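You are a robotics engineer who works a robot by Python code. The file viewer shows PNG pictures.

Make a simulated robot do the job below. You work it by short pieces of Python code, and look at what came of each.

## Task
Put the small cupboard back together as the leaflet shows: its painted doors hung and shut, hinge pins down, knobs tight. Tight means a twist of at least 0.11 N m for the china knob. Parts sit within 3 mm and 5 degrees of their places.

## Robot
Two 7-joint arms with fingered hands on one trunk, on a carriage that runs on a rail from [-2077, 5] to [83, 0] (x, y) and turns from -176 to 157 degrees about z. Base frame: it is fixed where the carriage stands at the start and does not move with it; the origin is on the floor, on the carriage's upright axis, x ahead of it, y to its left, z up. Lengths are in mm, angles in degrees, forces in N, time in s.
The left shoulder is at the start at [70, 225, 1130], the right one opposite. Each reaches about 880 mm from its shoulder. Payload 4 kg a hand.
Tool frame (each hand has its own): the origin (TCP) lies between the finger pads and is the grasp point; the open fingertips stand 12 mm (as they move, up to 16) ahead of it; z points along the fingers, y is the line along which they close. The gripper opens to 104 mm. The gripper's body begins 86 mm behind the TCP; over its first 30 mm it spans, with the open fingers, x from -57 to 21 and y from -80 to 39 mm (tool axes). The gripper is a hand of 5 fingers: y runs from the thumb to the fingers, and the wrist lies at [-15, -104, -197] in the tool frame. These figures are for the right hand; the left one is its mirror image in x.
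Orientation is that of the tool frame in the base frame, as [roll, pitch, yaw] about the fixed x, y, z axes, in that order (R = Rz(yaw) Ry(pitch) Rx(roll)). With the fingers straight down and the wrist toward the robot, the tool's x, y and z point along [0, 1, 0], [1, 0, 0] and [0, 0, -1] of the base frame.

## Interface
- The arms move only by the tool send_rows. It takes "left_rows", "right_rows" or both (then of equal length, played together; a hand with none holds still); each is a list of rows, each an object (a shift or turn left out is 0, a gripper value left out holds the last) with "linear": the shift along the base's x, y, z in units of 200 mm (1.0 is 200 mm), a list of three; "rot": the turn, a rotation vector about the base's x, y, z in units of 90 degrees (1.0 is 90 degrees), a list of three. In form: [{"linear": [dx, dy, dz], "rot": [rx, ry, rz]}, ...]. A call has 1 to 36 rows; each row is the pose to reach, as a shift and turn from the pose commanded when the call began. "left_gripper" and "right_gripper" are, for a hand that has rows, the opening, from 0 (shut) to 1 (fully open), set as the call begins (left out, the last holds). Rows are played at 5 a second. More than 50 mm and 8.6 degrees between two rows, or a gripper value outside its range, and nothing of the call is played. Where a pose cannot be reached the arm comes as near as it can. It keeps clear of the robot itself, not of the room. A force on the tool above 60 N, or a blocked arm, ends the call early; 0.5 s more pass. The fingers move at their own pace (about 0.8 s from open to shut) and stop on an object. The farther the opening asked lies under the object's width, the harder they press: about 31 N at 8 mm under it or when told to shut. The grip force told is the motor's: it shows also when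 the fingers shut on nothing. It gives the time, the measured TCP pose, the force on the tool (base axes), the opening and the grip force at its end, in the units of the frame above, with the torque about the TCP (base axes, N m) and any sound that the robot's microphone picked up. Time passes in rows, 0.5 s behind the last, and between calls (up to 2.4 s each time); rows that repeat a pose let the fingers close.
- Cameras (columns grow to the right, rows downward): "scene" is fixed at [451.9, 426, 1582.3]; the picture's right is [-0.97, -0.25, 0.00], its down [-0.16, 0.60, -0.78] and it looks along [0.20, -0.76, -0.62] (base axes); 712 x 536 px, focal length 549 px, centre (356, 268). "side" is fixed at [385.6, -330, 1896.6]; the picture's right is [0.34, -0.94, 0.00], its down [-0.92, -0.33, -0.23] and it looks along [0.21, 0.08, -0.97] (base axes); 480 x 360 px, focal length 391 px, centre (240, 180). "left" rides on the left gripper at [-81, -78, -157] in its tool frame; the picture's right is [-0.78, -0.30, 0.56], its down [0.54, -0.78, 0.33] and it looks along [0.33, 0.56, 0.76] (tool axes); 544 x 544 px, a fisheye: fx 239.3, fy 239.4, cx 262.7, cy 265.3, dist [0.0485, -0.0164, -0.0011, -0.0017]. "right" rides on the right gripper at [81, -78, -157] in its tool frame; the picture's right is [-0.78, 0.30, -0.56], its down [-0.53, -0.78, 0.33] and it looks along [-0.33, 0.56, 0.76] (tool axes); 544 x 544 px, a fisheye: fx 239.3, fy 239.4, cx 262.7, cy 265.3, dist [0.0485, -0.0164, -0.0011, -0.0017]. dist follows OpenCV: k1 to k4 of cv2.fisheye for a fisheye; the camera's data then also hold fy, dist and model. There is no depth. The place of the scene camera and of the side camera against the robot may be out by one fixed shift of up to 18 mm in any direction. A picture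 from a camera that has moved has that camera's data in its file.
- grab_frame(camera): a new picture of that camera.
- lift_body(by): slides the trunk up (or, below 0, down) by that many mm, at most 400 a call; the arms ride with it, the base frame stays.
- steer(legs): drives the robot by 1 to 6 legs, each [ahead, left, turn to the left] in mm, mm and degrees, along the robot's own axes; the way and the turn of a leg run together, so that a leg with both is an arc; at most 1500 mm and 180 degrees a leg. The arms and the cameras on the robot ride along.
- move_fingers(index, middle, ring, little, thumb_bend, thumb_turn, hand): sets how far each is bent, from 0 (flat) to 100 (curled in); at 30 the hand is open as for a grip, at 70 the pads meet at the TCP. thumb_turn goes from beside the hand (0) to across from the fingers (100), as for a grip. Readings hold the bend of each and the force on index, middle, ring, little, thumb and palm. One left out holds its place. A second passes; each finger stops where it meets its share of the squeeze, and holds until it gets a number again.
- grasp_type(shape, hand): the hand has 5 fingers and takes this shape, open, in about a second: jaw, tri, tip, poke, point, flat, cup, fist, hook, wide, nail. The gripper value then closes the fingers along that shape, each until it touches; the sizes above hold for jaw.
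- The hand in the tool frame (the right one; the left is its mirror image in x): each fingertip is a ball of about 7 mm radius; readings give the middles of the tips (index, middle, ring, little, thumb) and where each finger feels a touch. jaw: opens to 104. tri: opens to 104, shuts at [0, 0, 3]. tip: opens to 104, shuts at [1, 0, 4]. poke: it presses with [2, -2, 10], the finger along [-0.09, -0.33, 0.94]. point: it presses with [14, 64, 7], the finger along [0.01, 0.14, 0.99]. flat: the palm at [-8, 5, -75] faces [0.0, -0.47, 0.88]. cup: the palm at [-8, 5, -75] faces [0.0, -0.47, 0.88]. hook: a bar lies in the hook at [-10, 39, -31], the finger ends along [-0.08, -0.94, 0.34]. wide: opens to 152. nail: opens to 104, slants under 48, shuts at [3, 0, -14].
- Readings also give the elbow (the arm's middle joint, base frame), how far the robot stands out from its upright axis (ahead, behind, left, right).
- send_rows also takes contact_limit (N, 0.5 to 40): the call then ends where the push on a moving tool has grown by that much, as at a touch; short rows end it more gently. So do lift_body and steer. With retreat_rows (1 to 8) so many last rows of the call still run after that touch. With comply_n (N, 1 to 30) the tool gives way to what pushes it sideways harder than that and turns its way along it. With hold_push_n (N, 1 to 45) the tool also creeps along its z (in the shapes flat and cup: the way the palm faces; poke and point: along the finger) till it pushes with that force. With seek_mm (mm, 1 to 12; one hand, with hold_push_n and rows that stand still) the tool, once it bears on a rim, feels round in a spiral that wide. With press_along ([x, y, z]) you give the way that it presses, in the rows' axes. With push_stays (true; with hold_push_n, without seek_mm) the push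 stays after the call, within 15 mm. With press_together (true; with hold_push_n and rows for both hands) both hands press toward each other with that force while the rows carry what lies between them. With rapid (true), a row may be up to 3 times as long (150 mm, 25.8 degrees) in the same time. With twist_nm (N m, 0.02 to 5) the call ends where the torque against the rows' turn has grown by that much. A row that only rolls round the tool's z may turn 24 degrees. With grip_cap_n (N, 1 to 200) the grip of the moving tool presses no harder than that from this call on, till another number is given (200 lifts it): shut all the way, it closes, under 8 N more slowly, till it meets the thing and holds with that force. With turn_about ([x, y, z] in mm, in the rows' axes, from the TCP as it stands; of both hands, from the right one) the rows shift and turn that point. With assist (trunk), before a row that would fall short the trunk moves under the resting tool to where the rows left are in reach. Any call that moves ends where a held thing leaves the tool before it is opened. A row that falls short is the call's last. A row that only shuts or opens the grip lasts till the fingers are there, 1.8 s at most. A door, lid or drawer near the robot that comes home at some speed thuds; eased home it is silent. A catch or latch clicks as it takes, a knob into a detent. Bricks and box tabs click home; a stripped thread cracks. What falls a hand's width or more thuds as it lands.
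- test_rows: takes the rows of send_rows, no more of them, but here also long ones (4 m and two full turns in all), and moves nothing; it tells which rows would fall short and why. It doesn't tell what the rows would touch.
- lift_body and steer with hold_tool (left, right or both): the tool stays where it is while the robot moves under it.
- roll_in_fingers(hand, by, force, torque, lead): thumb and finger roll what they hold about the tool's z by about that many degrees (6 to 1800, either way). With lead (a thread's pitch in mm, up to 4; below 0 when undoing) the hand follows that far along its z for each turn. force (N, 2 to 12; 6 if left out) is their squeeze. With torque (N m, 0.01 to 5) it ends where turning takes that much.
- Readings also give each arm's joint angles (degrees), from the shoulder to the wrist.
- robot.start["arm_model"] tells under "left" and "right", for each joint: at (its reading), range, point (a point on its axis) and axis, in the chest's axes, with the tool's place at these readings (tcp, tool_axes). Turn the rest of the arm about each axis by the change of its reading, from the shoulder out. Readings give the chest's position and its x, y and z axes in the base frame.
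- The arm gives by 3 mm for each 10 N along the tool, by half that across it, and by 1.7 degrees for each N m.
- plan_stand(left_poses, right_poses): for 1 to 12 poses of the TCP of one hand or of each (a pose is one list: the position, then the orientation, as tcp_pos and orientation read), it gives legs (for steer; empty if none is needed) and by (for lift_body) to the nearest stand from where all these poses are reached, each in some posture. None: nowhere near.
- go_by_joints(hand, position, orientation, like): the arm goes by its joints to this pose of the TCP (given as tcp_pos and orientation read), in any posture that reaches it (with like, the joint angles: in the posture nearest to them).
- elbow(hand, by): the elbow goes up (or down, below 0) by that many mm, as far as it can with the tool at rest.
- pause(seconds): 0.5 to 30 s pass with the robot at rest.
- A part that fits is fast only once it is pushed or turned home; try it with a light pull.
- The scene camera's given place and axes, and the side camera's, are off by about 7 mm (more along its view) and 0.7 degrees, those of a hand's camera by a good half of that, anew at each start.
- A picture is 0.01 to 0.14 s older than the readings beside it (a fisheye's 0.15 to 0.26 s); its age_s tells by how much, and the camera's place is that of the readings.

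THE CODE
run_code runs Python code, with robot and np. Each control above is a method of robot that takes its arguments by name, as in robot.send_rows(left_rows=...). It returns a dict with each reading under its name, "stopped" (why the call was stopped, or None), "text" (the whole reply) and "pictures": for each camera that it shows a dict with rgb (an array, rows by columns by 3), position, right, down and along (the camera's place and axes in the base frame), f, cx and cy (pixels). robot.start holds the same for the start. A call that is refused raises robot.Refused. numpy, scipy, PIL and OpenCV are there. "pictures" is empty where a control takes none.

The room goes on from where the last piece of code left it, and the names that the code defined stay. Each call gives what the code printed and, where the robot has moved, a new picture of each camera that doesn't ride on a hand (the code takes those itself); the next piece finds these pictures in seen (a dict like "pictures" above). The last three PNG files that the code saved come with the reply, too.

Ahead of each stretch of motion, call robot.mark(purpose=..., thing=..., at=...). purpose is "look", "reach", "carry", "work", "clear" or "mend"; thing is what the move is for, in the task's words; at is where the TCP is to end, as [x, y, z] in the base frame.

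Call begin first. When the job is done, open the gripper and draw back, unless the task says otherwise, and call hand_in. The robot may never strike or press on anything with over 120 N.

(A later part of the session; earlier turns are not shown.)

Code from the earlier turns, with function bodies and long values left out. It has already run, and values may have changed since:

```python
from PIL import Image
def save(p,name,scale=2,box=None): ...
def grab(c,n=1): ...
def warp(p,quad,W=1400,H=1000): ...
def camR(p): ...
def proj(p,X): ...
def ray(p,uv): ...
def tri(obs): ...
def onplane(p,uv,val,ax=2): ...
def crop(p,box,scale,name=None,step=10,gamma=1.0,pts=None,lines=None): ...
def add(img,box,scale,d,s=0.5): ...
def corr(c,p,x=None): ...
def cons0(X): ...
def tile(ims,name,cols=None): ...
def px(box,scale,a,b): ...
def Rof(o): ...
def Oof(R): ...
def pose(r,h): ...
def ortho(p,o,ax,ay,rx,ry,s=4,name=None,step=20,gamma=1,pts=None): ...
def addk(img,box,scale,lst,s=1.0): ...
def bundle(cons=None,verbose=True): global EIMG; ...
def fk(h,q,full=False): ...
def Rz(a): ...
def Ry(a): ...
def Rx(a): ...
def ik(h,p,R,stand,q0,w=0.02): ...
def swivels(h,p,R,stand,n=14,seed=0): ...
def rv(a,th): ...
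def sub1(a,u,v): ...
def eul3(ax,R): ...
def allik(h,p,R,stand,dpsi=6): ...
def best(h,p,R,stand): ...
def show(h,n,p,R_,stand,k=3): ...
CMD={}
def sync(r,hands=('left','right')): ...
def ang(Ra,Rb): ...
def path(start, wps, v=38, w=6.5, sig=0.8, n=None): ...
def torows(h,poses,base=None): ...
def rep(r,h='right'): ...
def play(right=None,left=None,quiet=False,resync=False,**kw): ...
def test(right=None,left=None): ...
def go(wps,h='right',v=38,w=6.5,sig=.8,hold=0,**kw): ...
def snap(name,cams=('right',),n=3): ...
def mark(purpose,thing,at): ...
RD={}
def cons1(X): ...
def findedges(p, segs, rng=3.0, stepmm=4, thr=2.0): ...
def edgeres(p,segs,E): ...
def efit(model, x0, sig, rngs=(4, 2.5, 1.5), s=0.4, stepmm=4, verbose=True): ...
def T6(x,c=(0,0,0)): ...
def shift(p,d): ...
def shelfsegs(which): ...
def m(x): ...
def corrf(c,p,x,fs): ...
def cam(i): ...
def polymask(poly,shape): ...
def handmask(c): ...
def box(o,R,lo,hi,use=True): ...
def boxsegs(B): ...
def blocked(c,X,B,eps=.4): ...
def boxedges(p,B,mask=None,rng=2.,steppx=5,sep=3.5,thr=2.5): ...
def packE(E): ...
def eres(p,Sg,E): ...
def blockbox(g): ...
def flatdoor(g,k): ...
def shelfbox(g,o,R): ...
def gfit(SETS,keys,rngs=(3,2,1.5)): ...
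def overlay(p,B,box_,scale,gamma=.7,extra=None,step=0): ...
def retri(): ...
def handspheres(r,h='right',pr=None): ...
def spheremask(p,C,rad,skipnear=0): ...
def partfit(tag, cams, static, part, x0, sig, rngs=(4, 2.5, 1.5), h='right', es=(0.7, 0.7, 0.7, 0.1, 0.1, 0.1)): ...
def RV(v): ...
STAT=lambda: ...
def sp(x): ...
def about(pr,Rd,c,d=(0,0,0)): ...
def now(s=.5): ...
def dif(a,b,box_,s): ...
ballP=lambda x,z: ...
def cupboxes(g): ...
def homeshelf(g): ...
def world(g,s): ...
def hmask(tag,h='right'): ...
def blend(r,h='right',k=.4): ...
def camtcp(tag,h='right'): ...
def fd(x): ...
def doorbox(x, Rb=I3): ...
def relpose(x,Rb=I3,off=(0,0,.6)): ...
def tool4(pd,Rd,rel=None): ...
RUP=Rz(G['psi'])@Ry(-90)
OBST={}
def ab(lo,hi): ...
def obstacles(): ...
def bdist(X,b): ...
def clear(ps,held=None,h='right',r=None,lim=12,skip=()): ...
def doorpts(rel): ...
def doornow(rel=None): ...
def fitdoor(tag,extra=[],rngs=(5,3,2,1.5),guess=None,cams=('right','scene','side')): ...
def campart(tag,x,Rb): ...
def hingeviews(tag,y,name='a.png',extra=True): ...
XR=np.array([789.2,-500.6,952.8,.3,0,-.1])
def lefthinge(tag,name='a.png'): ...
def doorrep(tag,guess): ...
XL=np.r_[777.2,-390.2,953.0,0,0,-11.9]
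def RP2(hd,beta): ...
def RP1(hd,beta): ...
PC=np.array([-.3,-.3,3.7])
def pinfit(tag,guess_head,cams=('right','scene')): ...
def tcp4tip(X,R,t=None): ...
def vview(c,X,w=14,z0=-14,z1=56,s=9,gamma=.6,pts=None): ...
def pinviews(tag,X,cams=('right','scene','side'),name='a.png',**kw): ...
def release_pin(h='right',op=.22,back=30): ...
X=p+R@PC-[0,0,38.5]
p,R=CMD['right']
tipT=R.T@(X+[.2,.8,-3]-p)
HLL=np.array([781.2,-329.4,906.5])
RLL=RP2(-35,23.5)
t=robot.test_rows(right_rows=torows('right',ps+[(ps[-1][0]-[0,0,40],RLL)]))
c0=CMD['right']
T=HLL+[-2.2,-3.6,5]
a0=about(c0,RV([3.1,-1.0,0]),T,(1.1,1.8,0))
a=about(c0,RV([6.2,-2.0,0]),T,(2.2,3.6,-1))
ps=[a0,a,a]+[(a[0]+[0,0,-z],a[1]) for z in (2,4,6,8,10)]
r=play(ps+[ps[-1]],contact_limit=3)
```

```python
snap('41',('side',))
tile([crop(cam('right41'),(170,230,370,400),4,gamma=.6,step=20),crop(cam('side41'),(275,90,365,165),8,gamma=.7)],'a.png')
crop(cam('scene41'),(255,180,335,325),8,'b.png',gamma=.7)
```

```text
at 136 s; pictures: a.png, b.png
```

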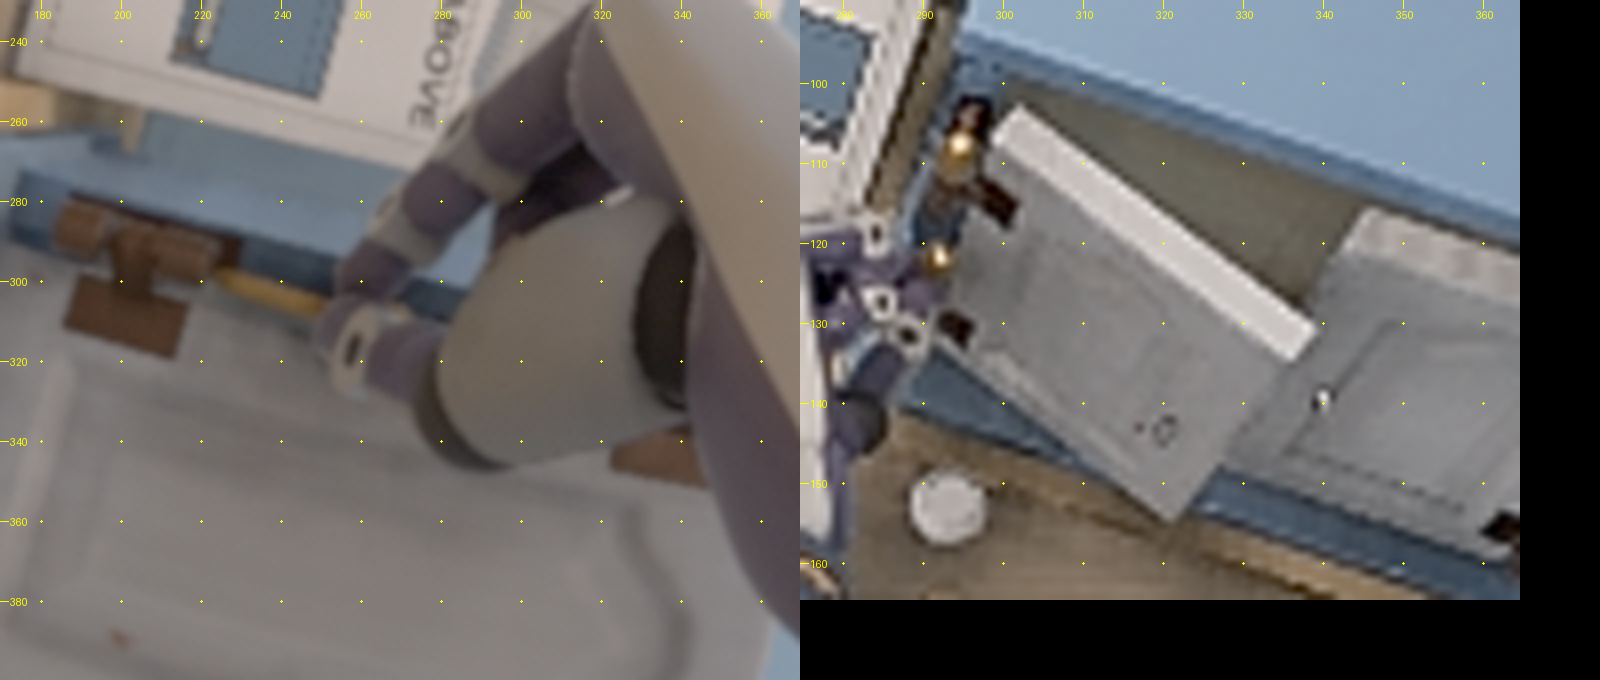

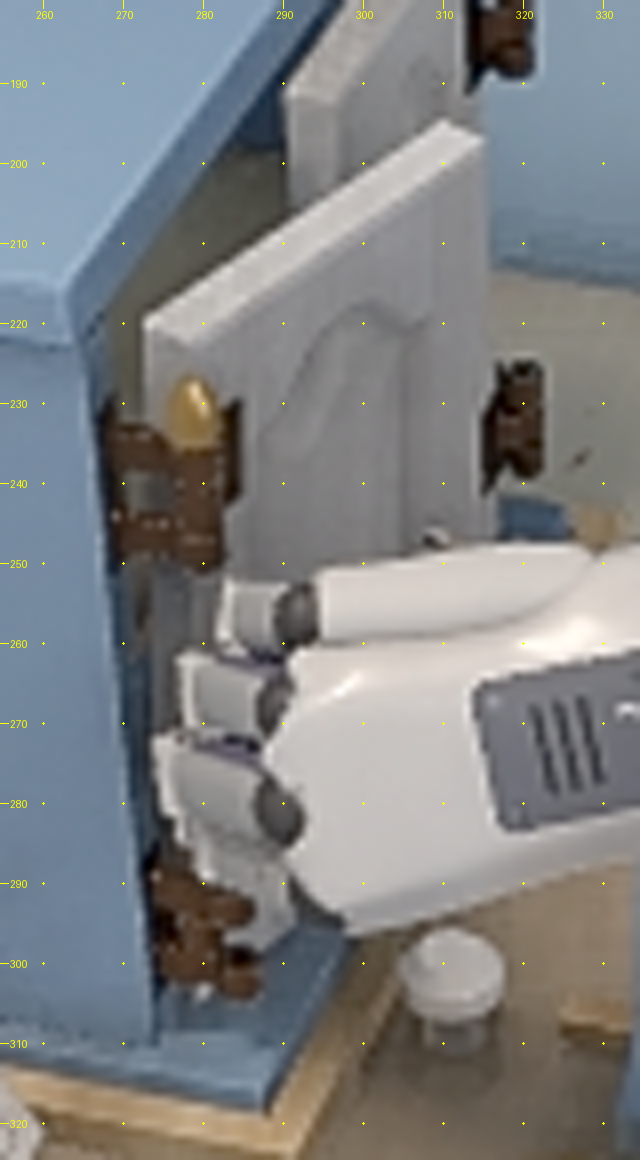

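```python
import inspect
r=now(); RD['42']=r
snap('42',('right','scene','side','left'),n=6)
print(r['text'])
Image.fromarray(cam('scene42')['rgb']).resize((1424,1072),Image.BICUBIC).save('a.png')
Image.fromarray(cam('side42')['rgb']).resize((1440,1080),Image.BICUBIC).save('b.png')
Image.fromarray(cam('right42')['rgb']).resize((1088,1088),Image.BICUBIC).save('c.png')
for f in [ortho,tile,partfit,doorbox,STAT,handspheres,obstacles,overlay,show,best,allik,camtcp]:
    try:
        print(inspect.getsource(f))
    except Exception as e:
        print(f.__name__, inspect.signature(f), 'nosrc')
```

```text
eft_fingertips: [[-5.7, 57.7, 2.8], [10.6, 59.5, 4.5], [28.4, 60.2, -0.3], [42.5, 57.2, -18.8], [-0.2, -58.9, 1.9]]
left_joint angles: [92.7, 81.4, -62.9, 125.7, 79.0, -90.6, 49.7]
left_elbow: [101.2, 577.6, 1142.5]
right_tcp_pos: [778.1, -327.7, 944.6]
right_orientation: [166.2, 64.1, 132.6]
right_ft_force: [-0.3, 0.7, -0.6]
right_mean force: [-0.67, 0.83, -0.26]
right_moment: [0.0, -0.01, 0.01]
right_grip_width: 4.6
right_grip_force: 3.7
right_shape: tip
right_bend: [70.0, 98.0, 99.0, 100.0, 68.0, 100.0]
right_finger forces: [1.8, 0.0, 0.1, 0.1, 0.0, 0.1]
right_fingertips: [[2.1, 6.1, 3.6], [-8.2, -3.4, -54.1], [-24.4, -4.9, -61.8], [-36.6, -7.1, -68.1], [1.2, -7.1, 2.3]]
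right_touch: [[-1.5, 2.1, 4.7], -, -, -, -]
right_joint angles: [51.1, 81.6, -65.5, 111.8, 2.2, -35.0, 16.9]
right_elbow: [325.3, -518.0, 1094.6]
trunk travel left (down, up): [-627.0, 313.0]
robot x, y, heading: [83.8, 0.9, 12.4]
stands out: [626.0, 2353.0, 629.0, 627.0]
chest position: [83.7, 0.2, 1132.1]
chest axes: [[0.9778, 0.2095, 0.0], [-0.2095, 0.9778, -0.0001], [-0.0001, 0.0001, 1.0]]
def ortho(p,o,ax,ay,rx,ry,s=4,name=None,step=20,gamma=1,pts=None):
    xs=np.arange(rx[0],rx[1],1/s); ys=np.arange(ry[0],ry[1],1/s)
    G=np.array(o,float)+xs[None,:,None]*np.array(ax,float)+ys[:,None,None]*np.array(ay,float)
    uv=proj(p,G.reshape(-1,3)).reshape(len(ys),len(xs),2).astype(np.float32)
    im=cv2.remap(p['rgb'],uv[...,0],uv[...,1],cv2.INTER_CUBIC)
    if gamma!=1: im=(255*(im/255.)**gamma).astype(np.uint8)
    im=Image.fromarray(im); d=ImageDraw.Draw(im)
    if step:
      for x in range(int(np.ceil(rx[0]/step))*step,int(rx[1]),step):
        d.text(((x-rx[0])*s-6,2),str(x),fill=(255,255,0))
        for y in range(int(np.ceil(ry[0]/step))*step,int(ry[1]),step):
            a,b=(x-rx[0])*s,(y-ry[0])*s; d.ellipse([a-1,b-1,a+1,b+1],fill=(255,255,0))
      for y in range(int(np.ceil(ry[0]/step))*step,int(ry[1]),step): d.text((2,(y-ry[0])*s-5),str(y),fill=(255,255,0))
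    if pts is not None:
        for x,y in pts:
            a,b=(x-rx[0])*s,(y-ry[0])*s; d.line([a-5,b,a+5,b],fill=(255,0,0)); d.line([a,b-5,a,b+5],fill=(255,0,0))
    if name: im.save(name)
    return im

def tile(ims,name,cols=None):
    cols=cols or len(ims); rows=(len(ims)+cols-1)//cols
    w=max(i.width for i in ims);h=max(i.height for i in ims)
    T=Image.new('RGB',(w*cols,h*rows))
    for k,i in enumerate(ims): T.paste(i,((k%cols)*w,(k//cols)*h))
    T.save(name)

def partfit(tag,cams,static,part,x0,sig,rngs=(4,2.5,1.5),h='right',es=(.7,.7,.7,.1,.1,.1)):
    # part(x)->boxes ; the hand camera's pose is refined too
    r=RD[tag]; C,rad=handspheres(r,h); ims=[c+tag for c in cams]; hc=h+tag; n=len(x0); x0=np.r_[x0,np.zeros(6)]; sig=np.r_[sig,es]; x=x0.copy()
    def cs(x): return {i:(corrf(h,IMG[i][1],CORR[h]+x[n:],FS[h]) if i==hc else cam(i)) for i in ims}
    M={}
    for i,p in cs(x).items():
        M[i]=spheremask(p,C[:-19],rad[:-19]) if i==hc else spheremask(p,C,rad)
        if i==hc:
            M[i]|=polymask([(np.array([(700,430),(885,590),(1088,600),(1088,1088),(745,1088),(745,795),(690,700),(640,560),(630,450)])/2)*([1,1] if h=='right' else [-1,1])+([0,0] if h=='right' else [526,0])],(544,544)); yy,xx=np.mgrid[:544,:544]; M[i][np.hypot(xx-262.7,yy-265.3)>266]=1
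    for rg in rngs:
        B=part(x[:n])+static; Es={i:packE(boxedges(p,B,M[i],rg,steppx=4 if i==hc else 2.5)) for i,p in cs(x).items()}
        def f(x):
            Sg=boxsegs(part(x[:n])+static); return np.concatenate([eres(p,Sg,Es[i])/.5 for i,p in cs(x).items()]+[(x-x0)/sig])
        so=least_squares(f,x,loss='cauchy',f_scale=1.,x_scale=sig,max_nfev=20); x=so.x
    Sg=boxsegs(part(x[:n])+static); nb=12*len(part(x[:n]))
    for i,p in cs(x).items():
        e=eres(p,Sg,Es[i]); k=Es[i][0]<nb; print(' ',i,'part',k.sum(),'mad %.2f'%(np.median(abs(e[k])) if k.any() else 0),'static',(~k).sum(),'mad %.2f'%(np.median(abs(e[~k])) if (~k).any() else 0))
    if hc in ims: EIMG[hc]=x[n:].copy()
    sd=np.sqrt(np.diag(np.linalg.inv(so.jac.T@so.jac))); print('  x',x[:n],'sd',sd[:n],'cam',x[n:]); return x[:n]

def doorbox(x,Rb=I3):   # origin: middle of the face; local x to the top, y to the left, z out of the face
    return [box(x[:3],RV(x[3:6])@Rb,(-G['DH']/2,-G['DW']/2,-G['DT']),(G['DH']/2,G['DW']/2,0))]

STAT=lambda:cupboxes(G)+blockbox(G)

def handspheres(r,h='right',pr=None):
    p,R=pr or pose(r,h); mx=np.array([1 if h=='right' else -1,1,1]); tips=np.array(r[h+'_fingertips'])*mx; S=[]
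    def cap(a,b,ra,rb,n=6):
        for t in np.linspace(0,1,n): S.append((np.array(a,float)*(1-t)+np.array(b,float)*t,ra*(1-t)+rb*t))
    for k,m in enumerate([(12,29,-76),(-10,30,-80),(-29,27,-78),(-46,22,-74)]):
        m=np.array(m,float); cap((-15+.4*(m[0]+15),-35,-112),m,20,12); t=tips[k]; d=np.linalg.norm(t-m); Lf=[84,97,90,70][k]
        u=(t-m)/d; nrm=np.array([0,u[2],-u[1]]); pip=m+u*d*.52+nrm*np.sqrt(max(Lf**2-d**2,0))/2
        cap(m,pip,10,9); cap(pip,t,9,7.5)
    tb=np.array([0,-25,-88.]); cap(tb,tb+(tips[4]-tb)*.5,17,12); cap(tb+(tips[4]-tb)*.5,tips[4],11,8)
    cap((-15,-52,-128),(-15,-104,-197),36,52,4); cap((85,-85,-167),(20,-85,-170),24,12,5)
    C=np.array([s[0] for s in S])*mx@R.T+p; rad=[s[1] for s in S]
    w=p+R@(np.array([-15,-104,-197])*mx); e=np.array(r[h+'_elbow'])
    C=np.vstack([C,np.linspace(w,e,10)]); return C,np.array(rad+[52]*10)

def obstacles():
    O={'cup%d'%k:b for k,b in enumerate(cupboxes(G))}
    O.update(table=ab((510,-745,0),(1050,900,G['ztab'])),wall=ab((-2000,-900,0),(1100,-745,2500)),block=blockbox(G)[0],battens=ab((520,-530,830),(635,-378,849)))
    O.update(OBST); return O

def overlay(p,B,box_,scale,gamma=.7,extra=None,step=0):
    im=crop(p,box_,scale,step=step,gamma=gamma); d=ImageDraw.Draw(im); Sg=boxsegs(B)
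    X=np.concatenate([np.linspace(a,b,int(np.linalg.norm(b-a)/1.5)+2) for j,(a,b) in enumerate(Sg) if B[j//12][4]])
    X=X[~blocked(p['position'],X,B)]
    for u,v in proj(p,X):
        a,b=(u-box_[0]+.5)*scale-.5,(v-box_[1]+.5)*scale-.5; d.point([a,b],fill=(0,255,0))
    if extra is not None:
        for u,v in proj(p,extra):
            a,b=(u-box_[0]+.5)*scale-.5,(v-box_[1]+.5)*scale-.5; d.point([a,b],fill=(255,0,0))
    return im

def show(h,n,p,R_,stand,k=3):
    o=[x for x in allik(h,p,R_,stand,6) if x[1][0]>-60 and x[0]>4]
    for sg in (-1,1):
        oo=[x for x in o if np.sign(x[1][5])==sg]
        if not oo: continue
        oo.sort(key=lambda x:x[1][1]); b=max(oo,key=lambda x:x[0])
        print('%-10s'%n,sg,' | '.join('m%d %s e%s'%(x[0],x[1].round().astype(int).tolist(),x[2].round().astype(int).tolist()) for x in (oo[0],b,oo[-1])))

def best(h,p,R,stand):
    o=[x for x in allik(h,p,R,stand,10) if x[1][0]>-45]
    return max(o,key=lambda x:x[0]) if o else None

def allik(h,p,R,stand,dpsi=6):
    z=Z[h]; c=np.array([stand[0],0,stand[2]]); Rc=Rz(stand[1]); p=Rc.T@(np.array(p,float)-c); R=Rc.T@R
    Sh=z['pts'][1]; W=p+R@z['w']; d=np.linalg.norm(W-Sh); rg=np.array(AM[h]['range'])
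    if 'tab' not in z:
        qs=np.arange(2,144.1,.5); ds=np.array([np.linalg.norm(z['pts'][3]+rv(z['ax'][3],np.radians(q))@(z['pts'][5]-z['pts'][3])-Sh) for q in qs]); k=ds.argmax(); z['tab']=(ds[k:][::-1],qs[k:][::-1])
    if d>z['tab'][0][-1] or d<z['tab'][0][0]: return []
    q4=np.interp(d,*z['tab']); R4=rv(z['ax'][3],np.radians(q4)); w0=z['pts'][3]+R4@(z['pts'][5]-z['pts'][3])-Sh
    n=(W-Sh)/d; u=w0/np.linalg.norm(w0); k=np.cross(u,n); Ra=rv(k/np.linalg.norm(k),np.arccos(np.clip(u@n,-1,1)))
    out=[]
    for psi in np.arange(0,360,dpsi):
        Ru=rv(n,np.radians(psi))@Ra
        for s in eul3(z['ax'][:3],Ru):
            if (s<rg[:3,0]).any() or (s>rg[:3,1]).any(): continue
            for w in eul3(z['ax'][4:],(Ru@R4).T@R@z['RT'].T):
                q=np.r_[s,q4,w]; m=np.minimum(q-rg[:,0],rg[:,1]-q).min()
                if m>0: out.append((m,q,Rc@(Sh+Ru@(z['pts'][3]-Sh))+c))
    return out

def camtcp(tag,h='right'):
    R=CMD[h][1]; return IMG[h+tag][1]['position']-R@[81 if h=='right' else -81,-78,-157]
at 137 s; pictures: scene, side, a.png, b.png, c.png
```

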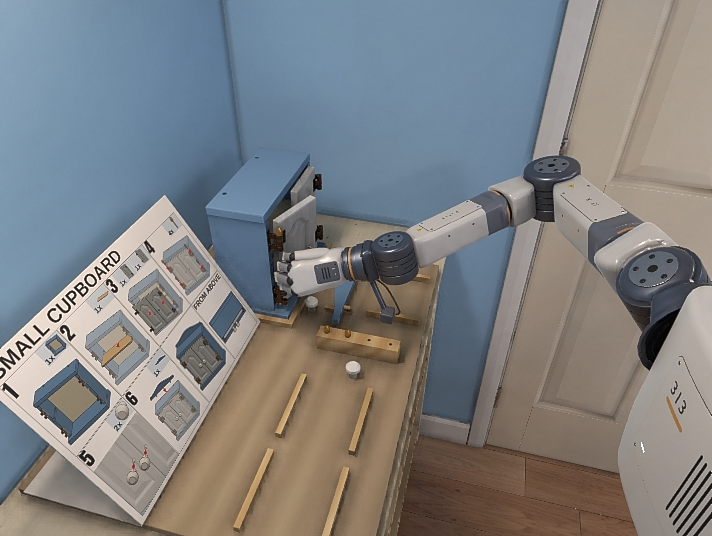

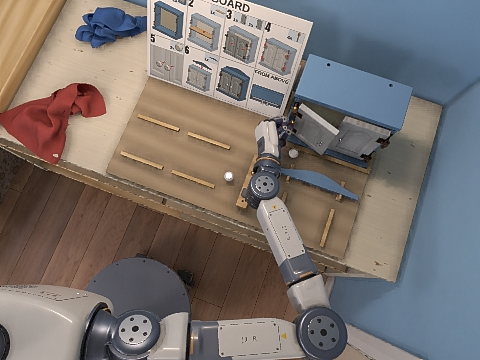

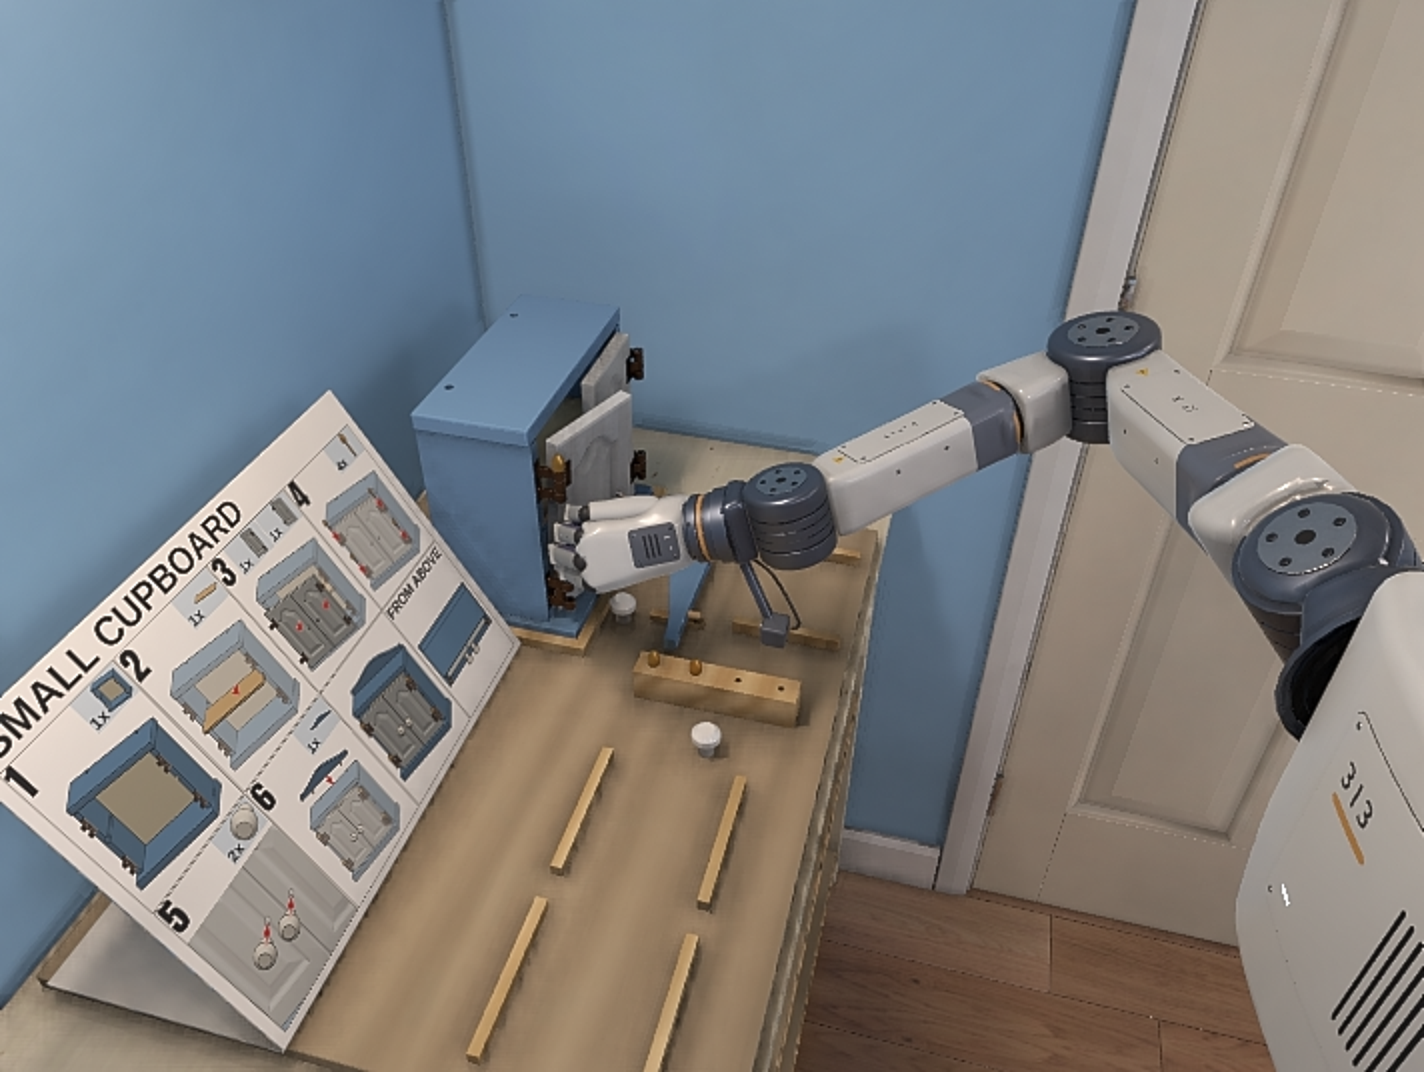

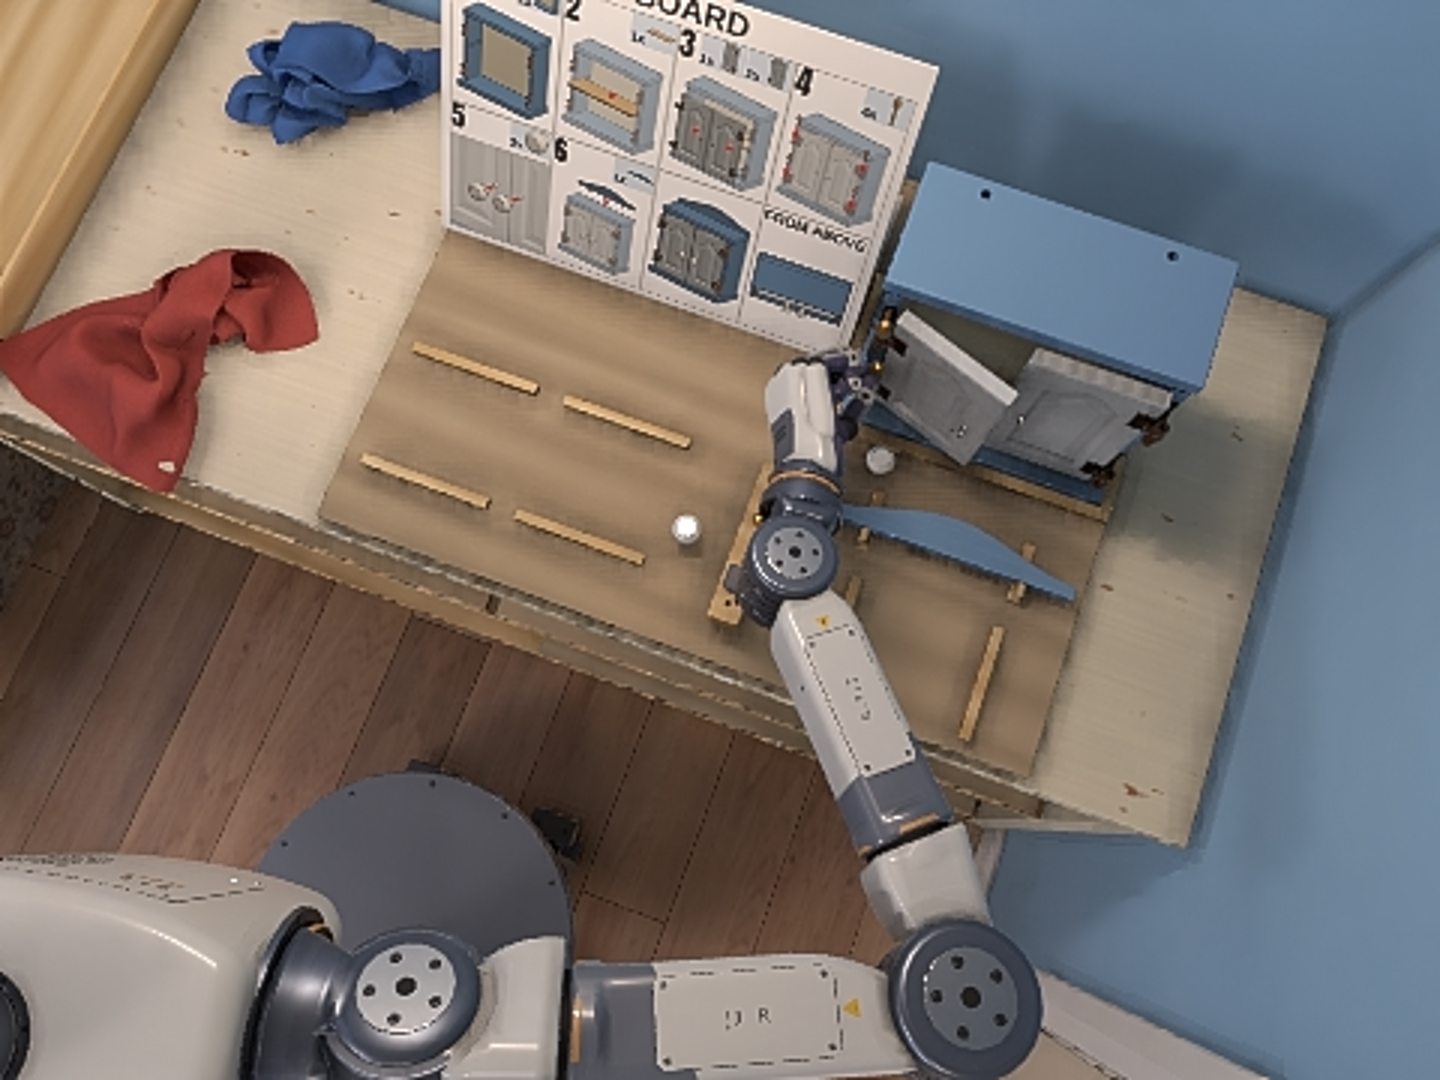

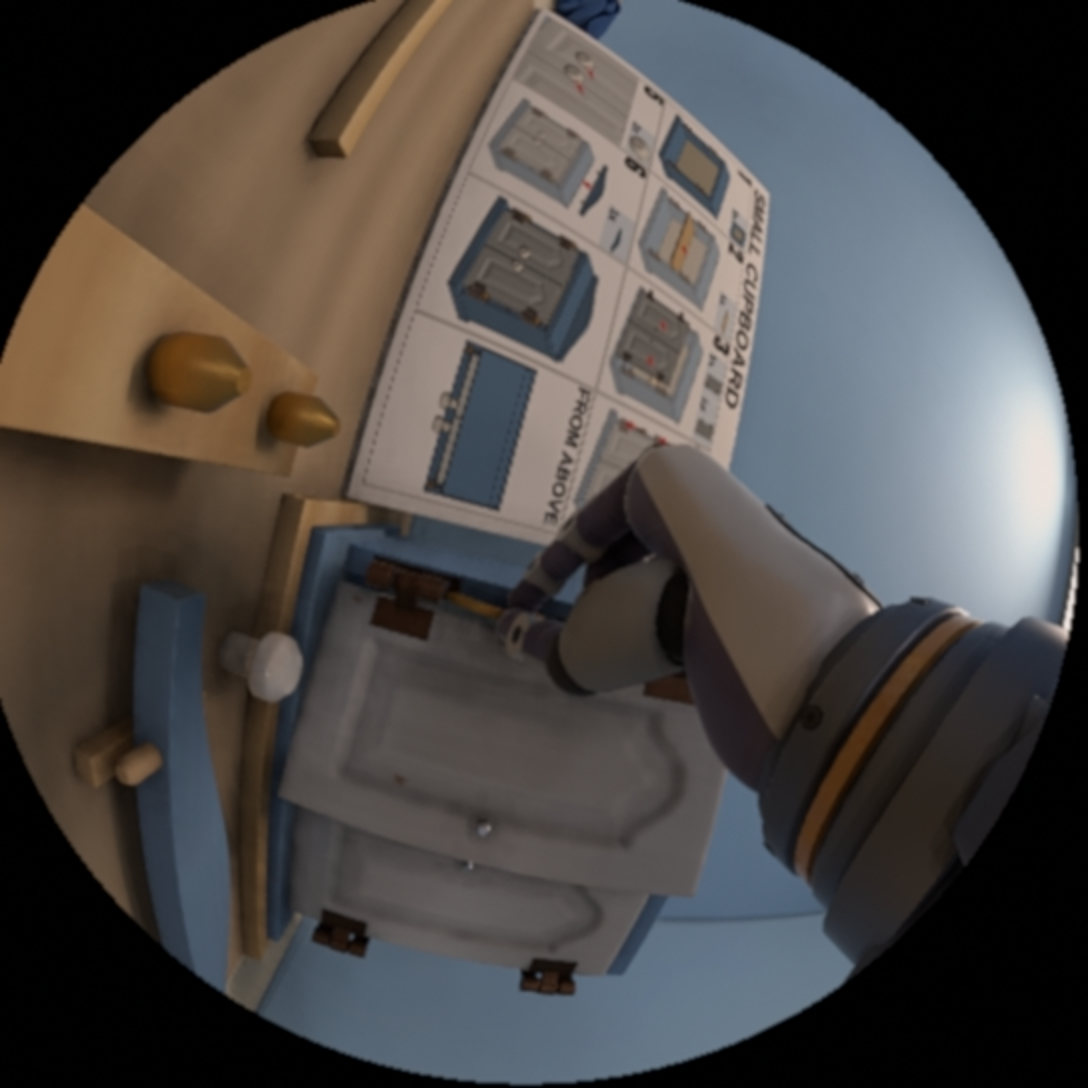

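```python
snap('42',('right','scene','side'),n=16)
c=cam('right42'); s=cam('scene42'); d=cam('side42')
a=crop(c,(170,255,300,345),9,step=0,gamma=.55).rotate(90,expand=True)
b=crop(s,(255,225,310,320),12,step=10,gamma=.55)
tile([a,b],'a.png')
crop(d,(270,95,330,150),18,'b.png',step=10,gamma=.55)
print(c['position'],camtcp('42'))
```

```text
[ 579.26 -290.9   929.27] [ 776.21 -327.83  944.38]
at 137 s; pictures: a.png, b.png
```

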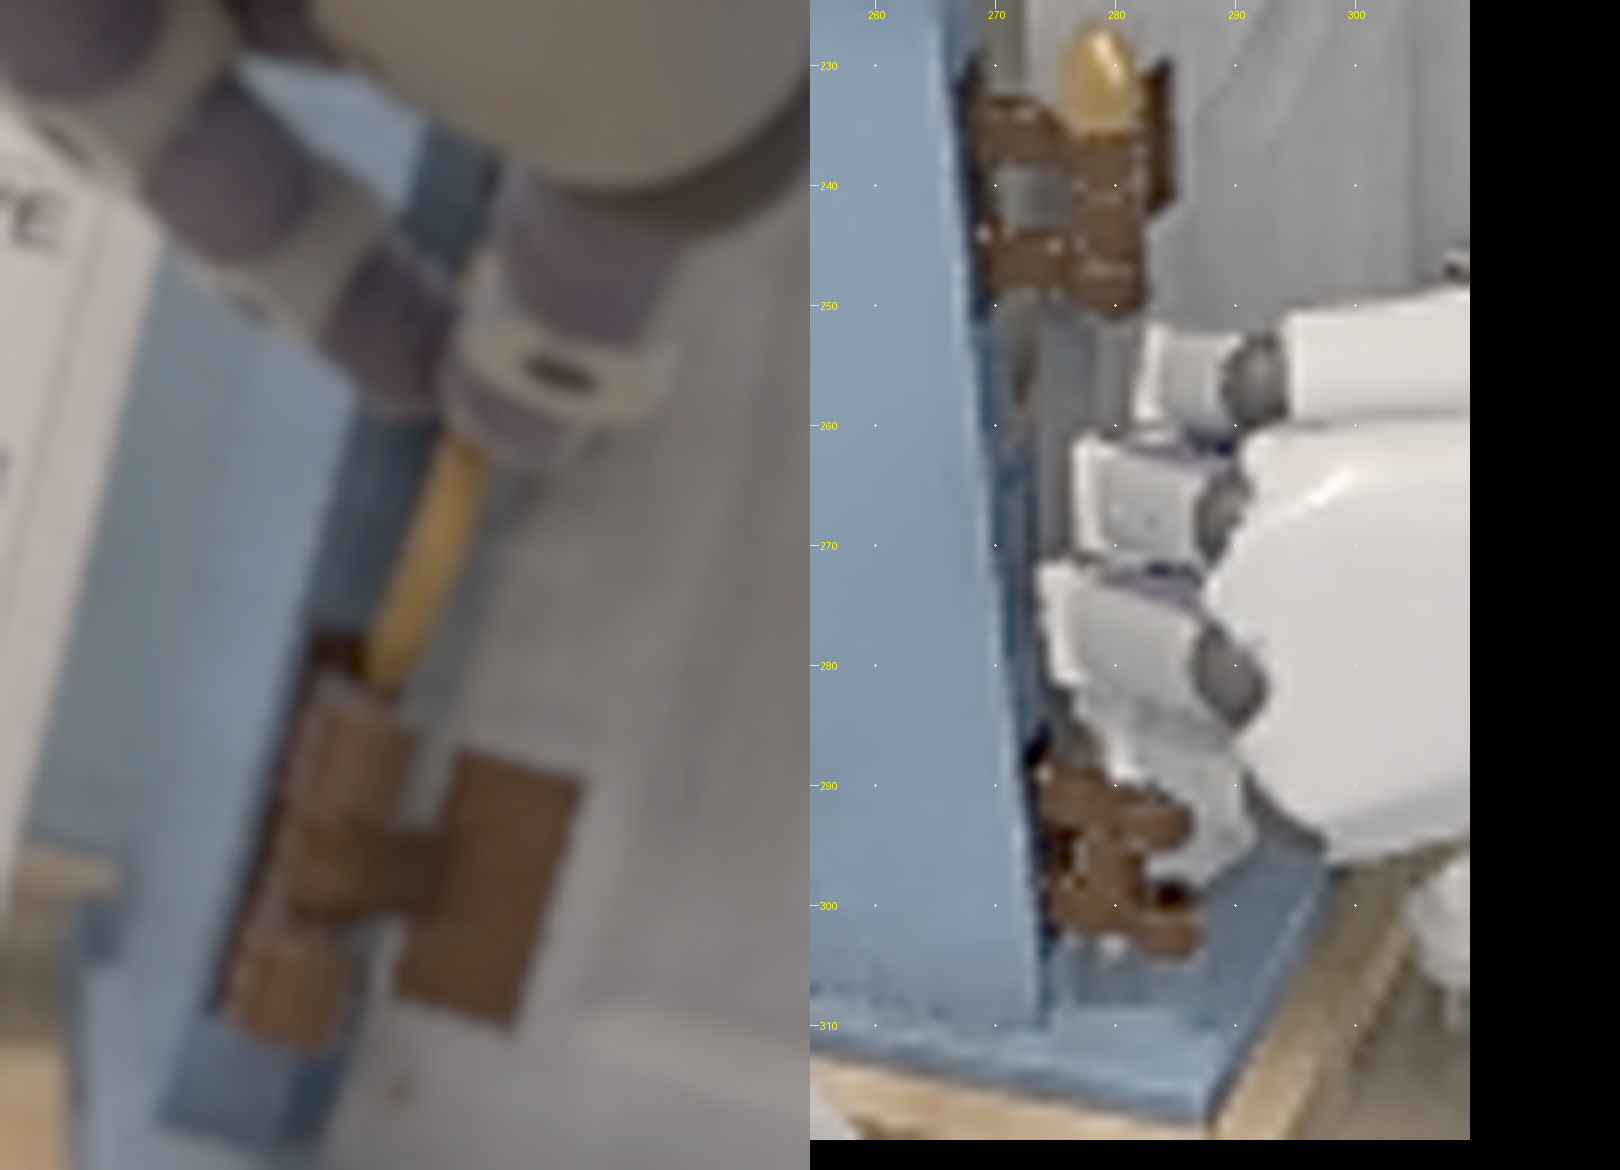

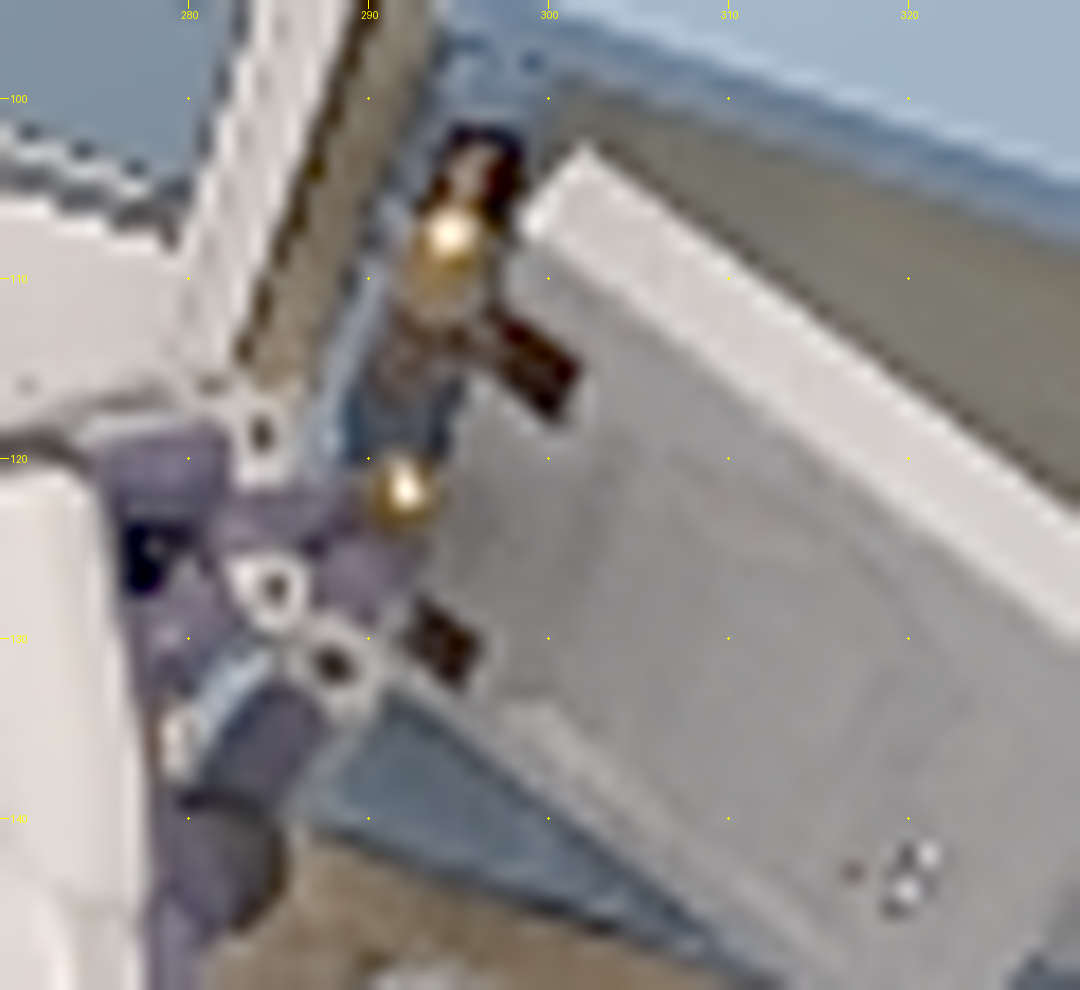

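```python
print(XL,XR)
x0=np.array(XL,float).copy()
# guess: rotate about hinge by further 12 deg
pd=x0[:3]; Rd=RV(x0[3:6])@RUP
pg,Rg=about((pd,Rd),Rz(-10),(781.2,-329.4,1018))
pg,Rg=about((pg,Rg),Ry(-3),(781.2,-329.4,1018))
XL2=fitdoor('42',extra=doorbox(XR,RUP),guess=(pg,Rg),rngs=(7,5,3,2,1.5))
B=doorbox(XL2,RUP)+doorbox(XR,RUP)+STAT()
tile([overlay(cam('right42'),B,(120,250,400,500),3),overlay(cam('side42'),B,(270,80,400,180),7),overlay(cam('scene42'),B,(245,160,345,325),5)],'a.png',cols=2)
Rd=RV(XL2[3:6])@RUP; print(Rd)
for sx in (64,-64): print('knuckle',XL2[:3]+Rd@[sx,60,7.7])
for a in (100,-100):
  for b in (54.2,-54.2):
    for c_ in (0,-12.2): print(a,b,c_,XL2[:3]+Rd@[a,b,c_])
```

```text
[ 777.2 -390.2  953.     0.     0.   -11.9] [ 789.2 -500.6  952.8    0.3    0.    -0.1]
  right42 part 77 mad 0.20 static 261 mad 0.26
  scene42 part 29 mad 0.28 static 233 mad 0.30
  side42 part 29 mad 0.20 static 77 mad 0.10
  x [ 776.79 -391.99  952.93   -0.69   -5.47  -19.57] sd [0.4  0.3  0.22 0.19 0.22 0.41] cam [-2.75 -1.22  0.42  0.15 -0.2   0.  ]
[[-0.09  0.34 -0.94]
 [ 0.03  0.94  0.34]
 [ 1.    0.   -0.1 ]]
knuckle [ 783.93 -331.12 1016.18]
knuckle [ 795.64 -334.7   888.76]
100 54.2 0 [ 785.91 -338.16 1052.72]
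100 54.2 -12.2 [ 797.34 -342.26 1053.88]
100 -54.2 0 [ 749.38 -440.22 1052.23]
100 -54.2 -12.2 [ 760.82 -444.32 1053.4 ]
-100 54.2 0 [ 804.19 -343.75  853.64]
-100 54.2 -12.2 [ 815.62 -347.85  854.8 ]
-100 -54.2 0 [ 767.67 -445.81  853.15]
-100 -54.2 -12.2 [ 779.1  -449.91  854.31]
at 137 s; pictures: a.png
```

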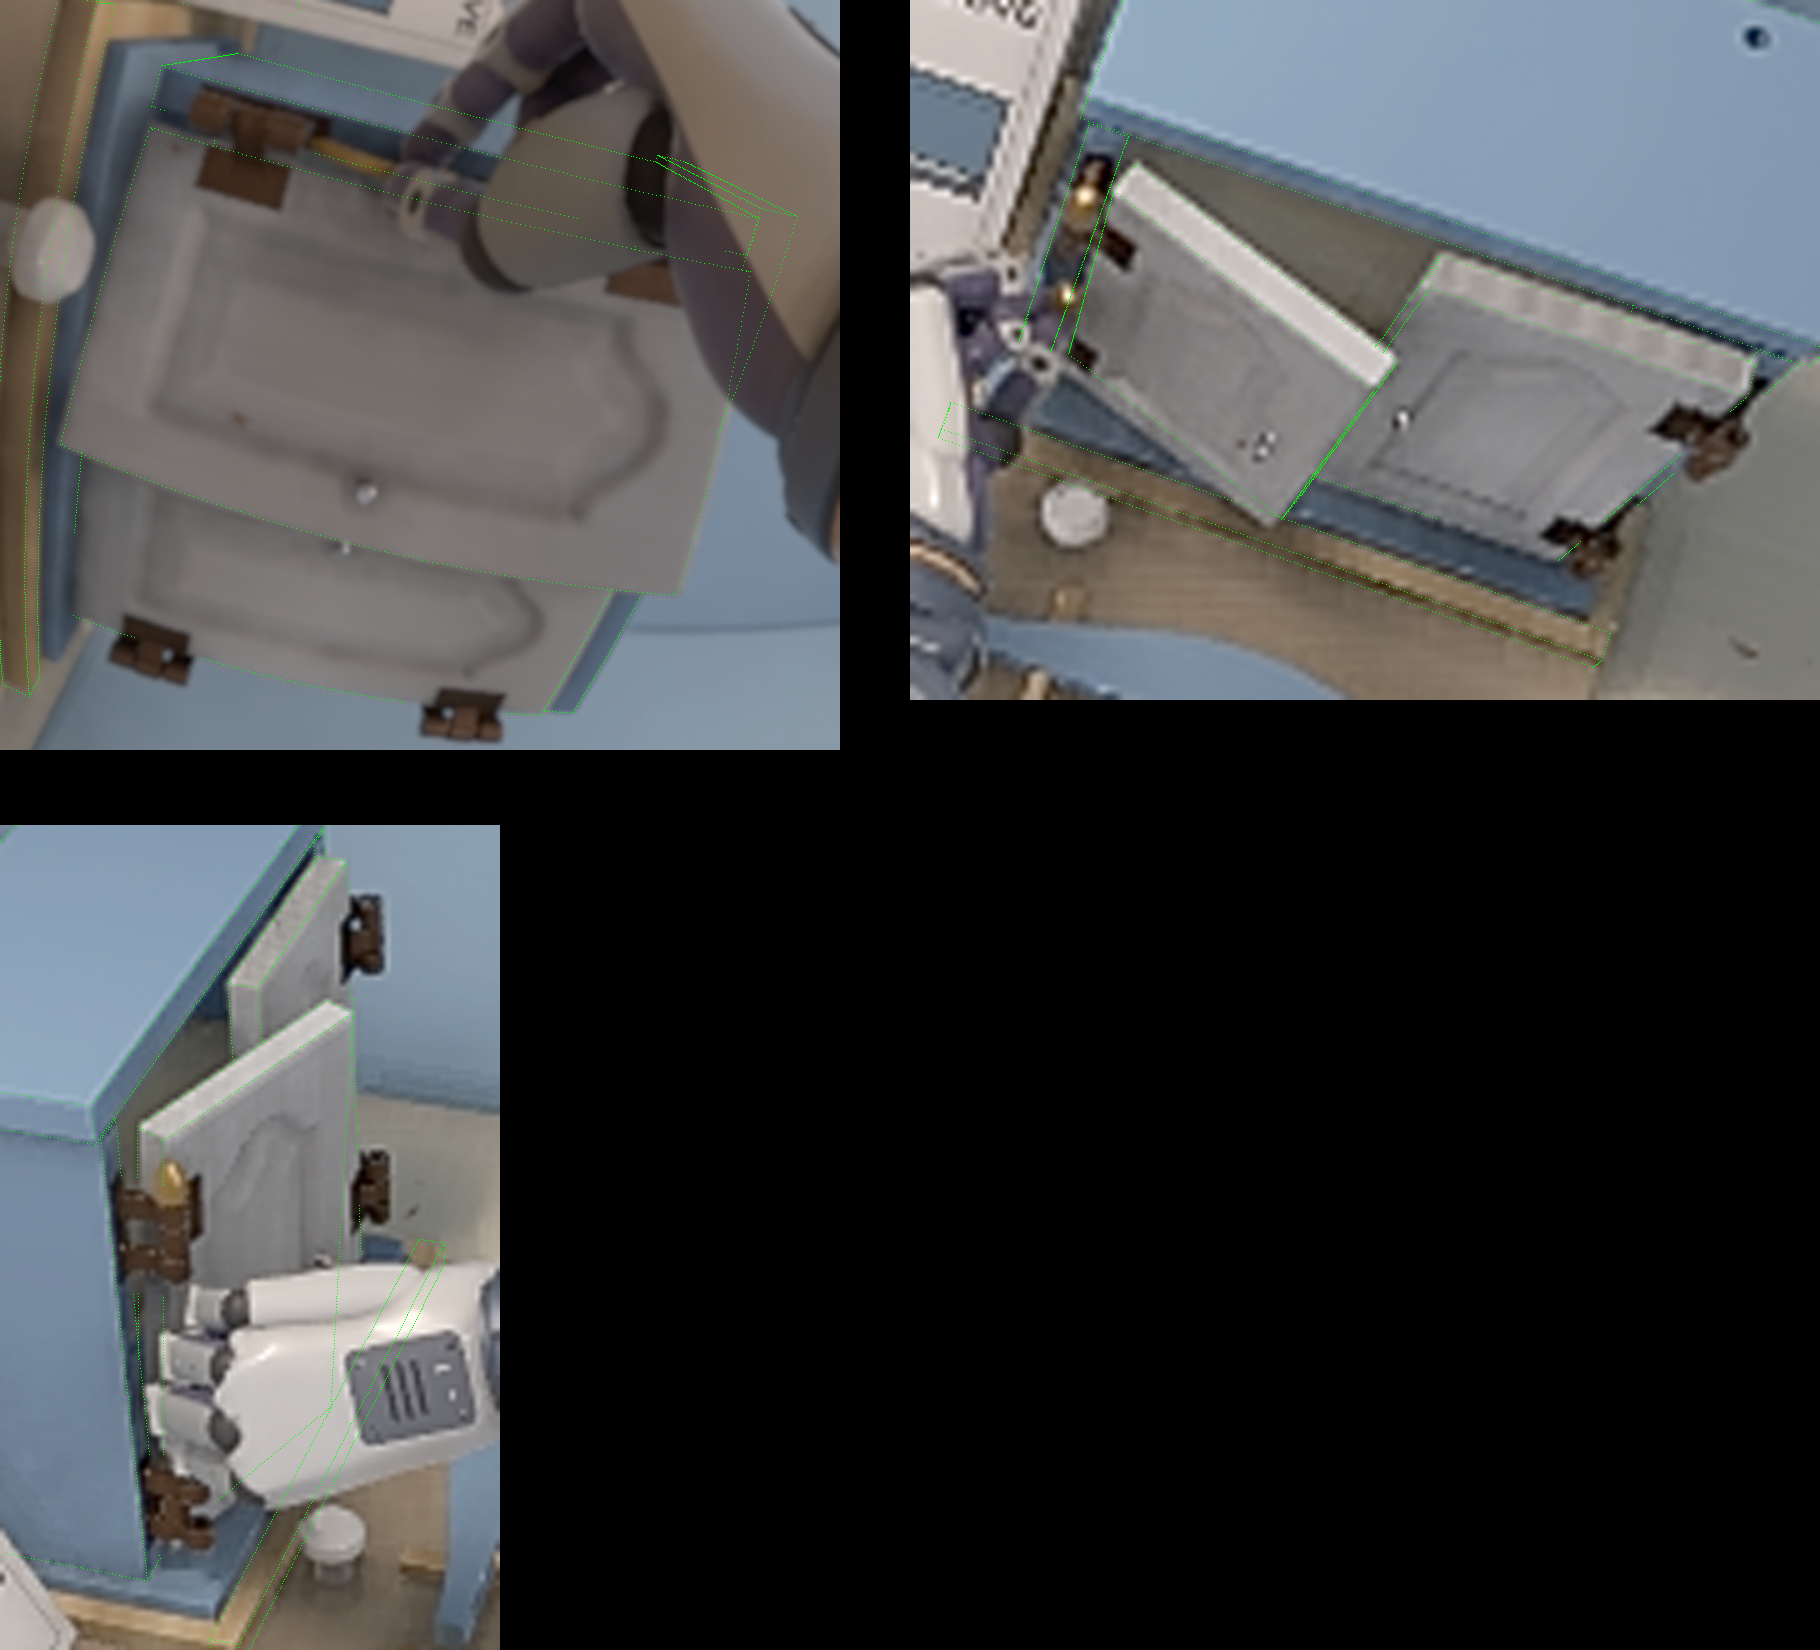

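```python
for t in list(RD.keys())[-12:]:
    r=RD[t]; 
    ft=np.array(r['right_fingertips']); 
    print(t,r['right_tcp_pos'],'w',r['right_grip_width'],'F',r['right_finger forces'][0],r['right_finger forces'][4],'tips',ft[0],ft[4],'d %.1f'%np.linalg.norm(ft[0]-ft[4]),r['right_touch'][0],r['right_touch'][4],r['right_bend'][0],r['right_bend'][4],r.get('right_ft_force'))
p,R=CMD['right']
T=[];TT=[]
for k in range(6):
    r=now(); T.append(np.array(r['right_fingertips'])[[0,4]]); print(r['right_touch'],r['right_finger forces'],r['right_grip_width'],r['right_mean force'])
T=np.mean(T,0); print(T); tipsW=T@R.T+camtcp('42'); print(tipsW)
print(proj(cam('side42'),tipsW), proj(cam('right42'),tipsW))
for z in (940,945,950,955): print(onplane(cam('side42'),(292,122),z))
```

```text
Traceback (most recent call last):
  File "code86", line 4, in <module>
    print(t,r['right_tcp_pos'],'w',r['right_grip_width'],'F',r['right_finger forces'][0],r['right_finger forces'][4],'tips',ft[0],ft[4],'d %.1f'%np.linalg.norm(ft[0]-ft[4]),r['right_touch'][0],r['right_touch'][4],r['right_bend'][0],r['right_bend'][4],r.get('right_ft_force'))
                                                                                                                                                                             ~^^^^^^^^^^^^^^^
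KeyError: 'right_touch'
at 137 s; pictures: none, as the robot has not moved
```

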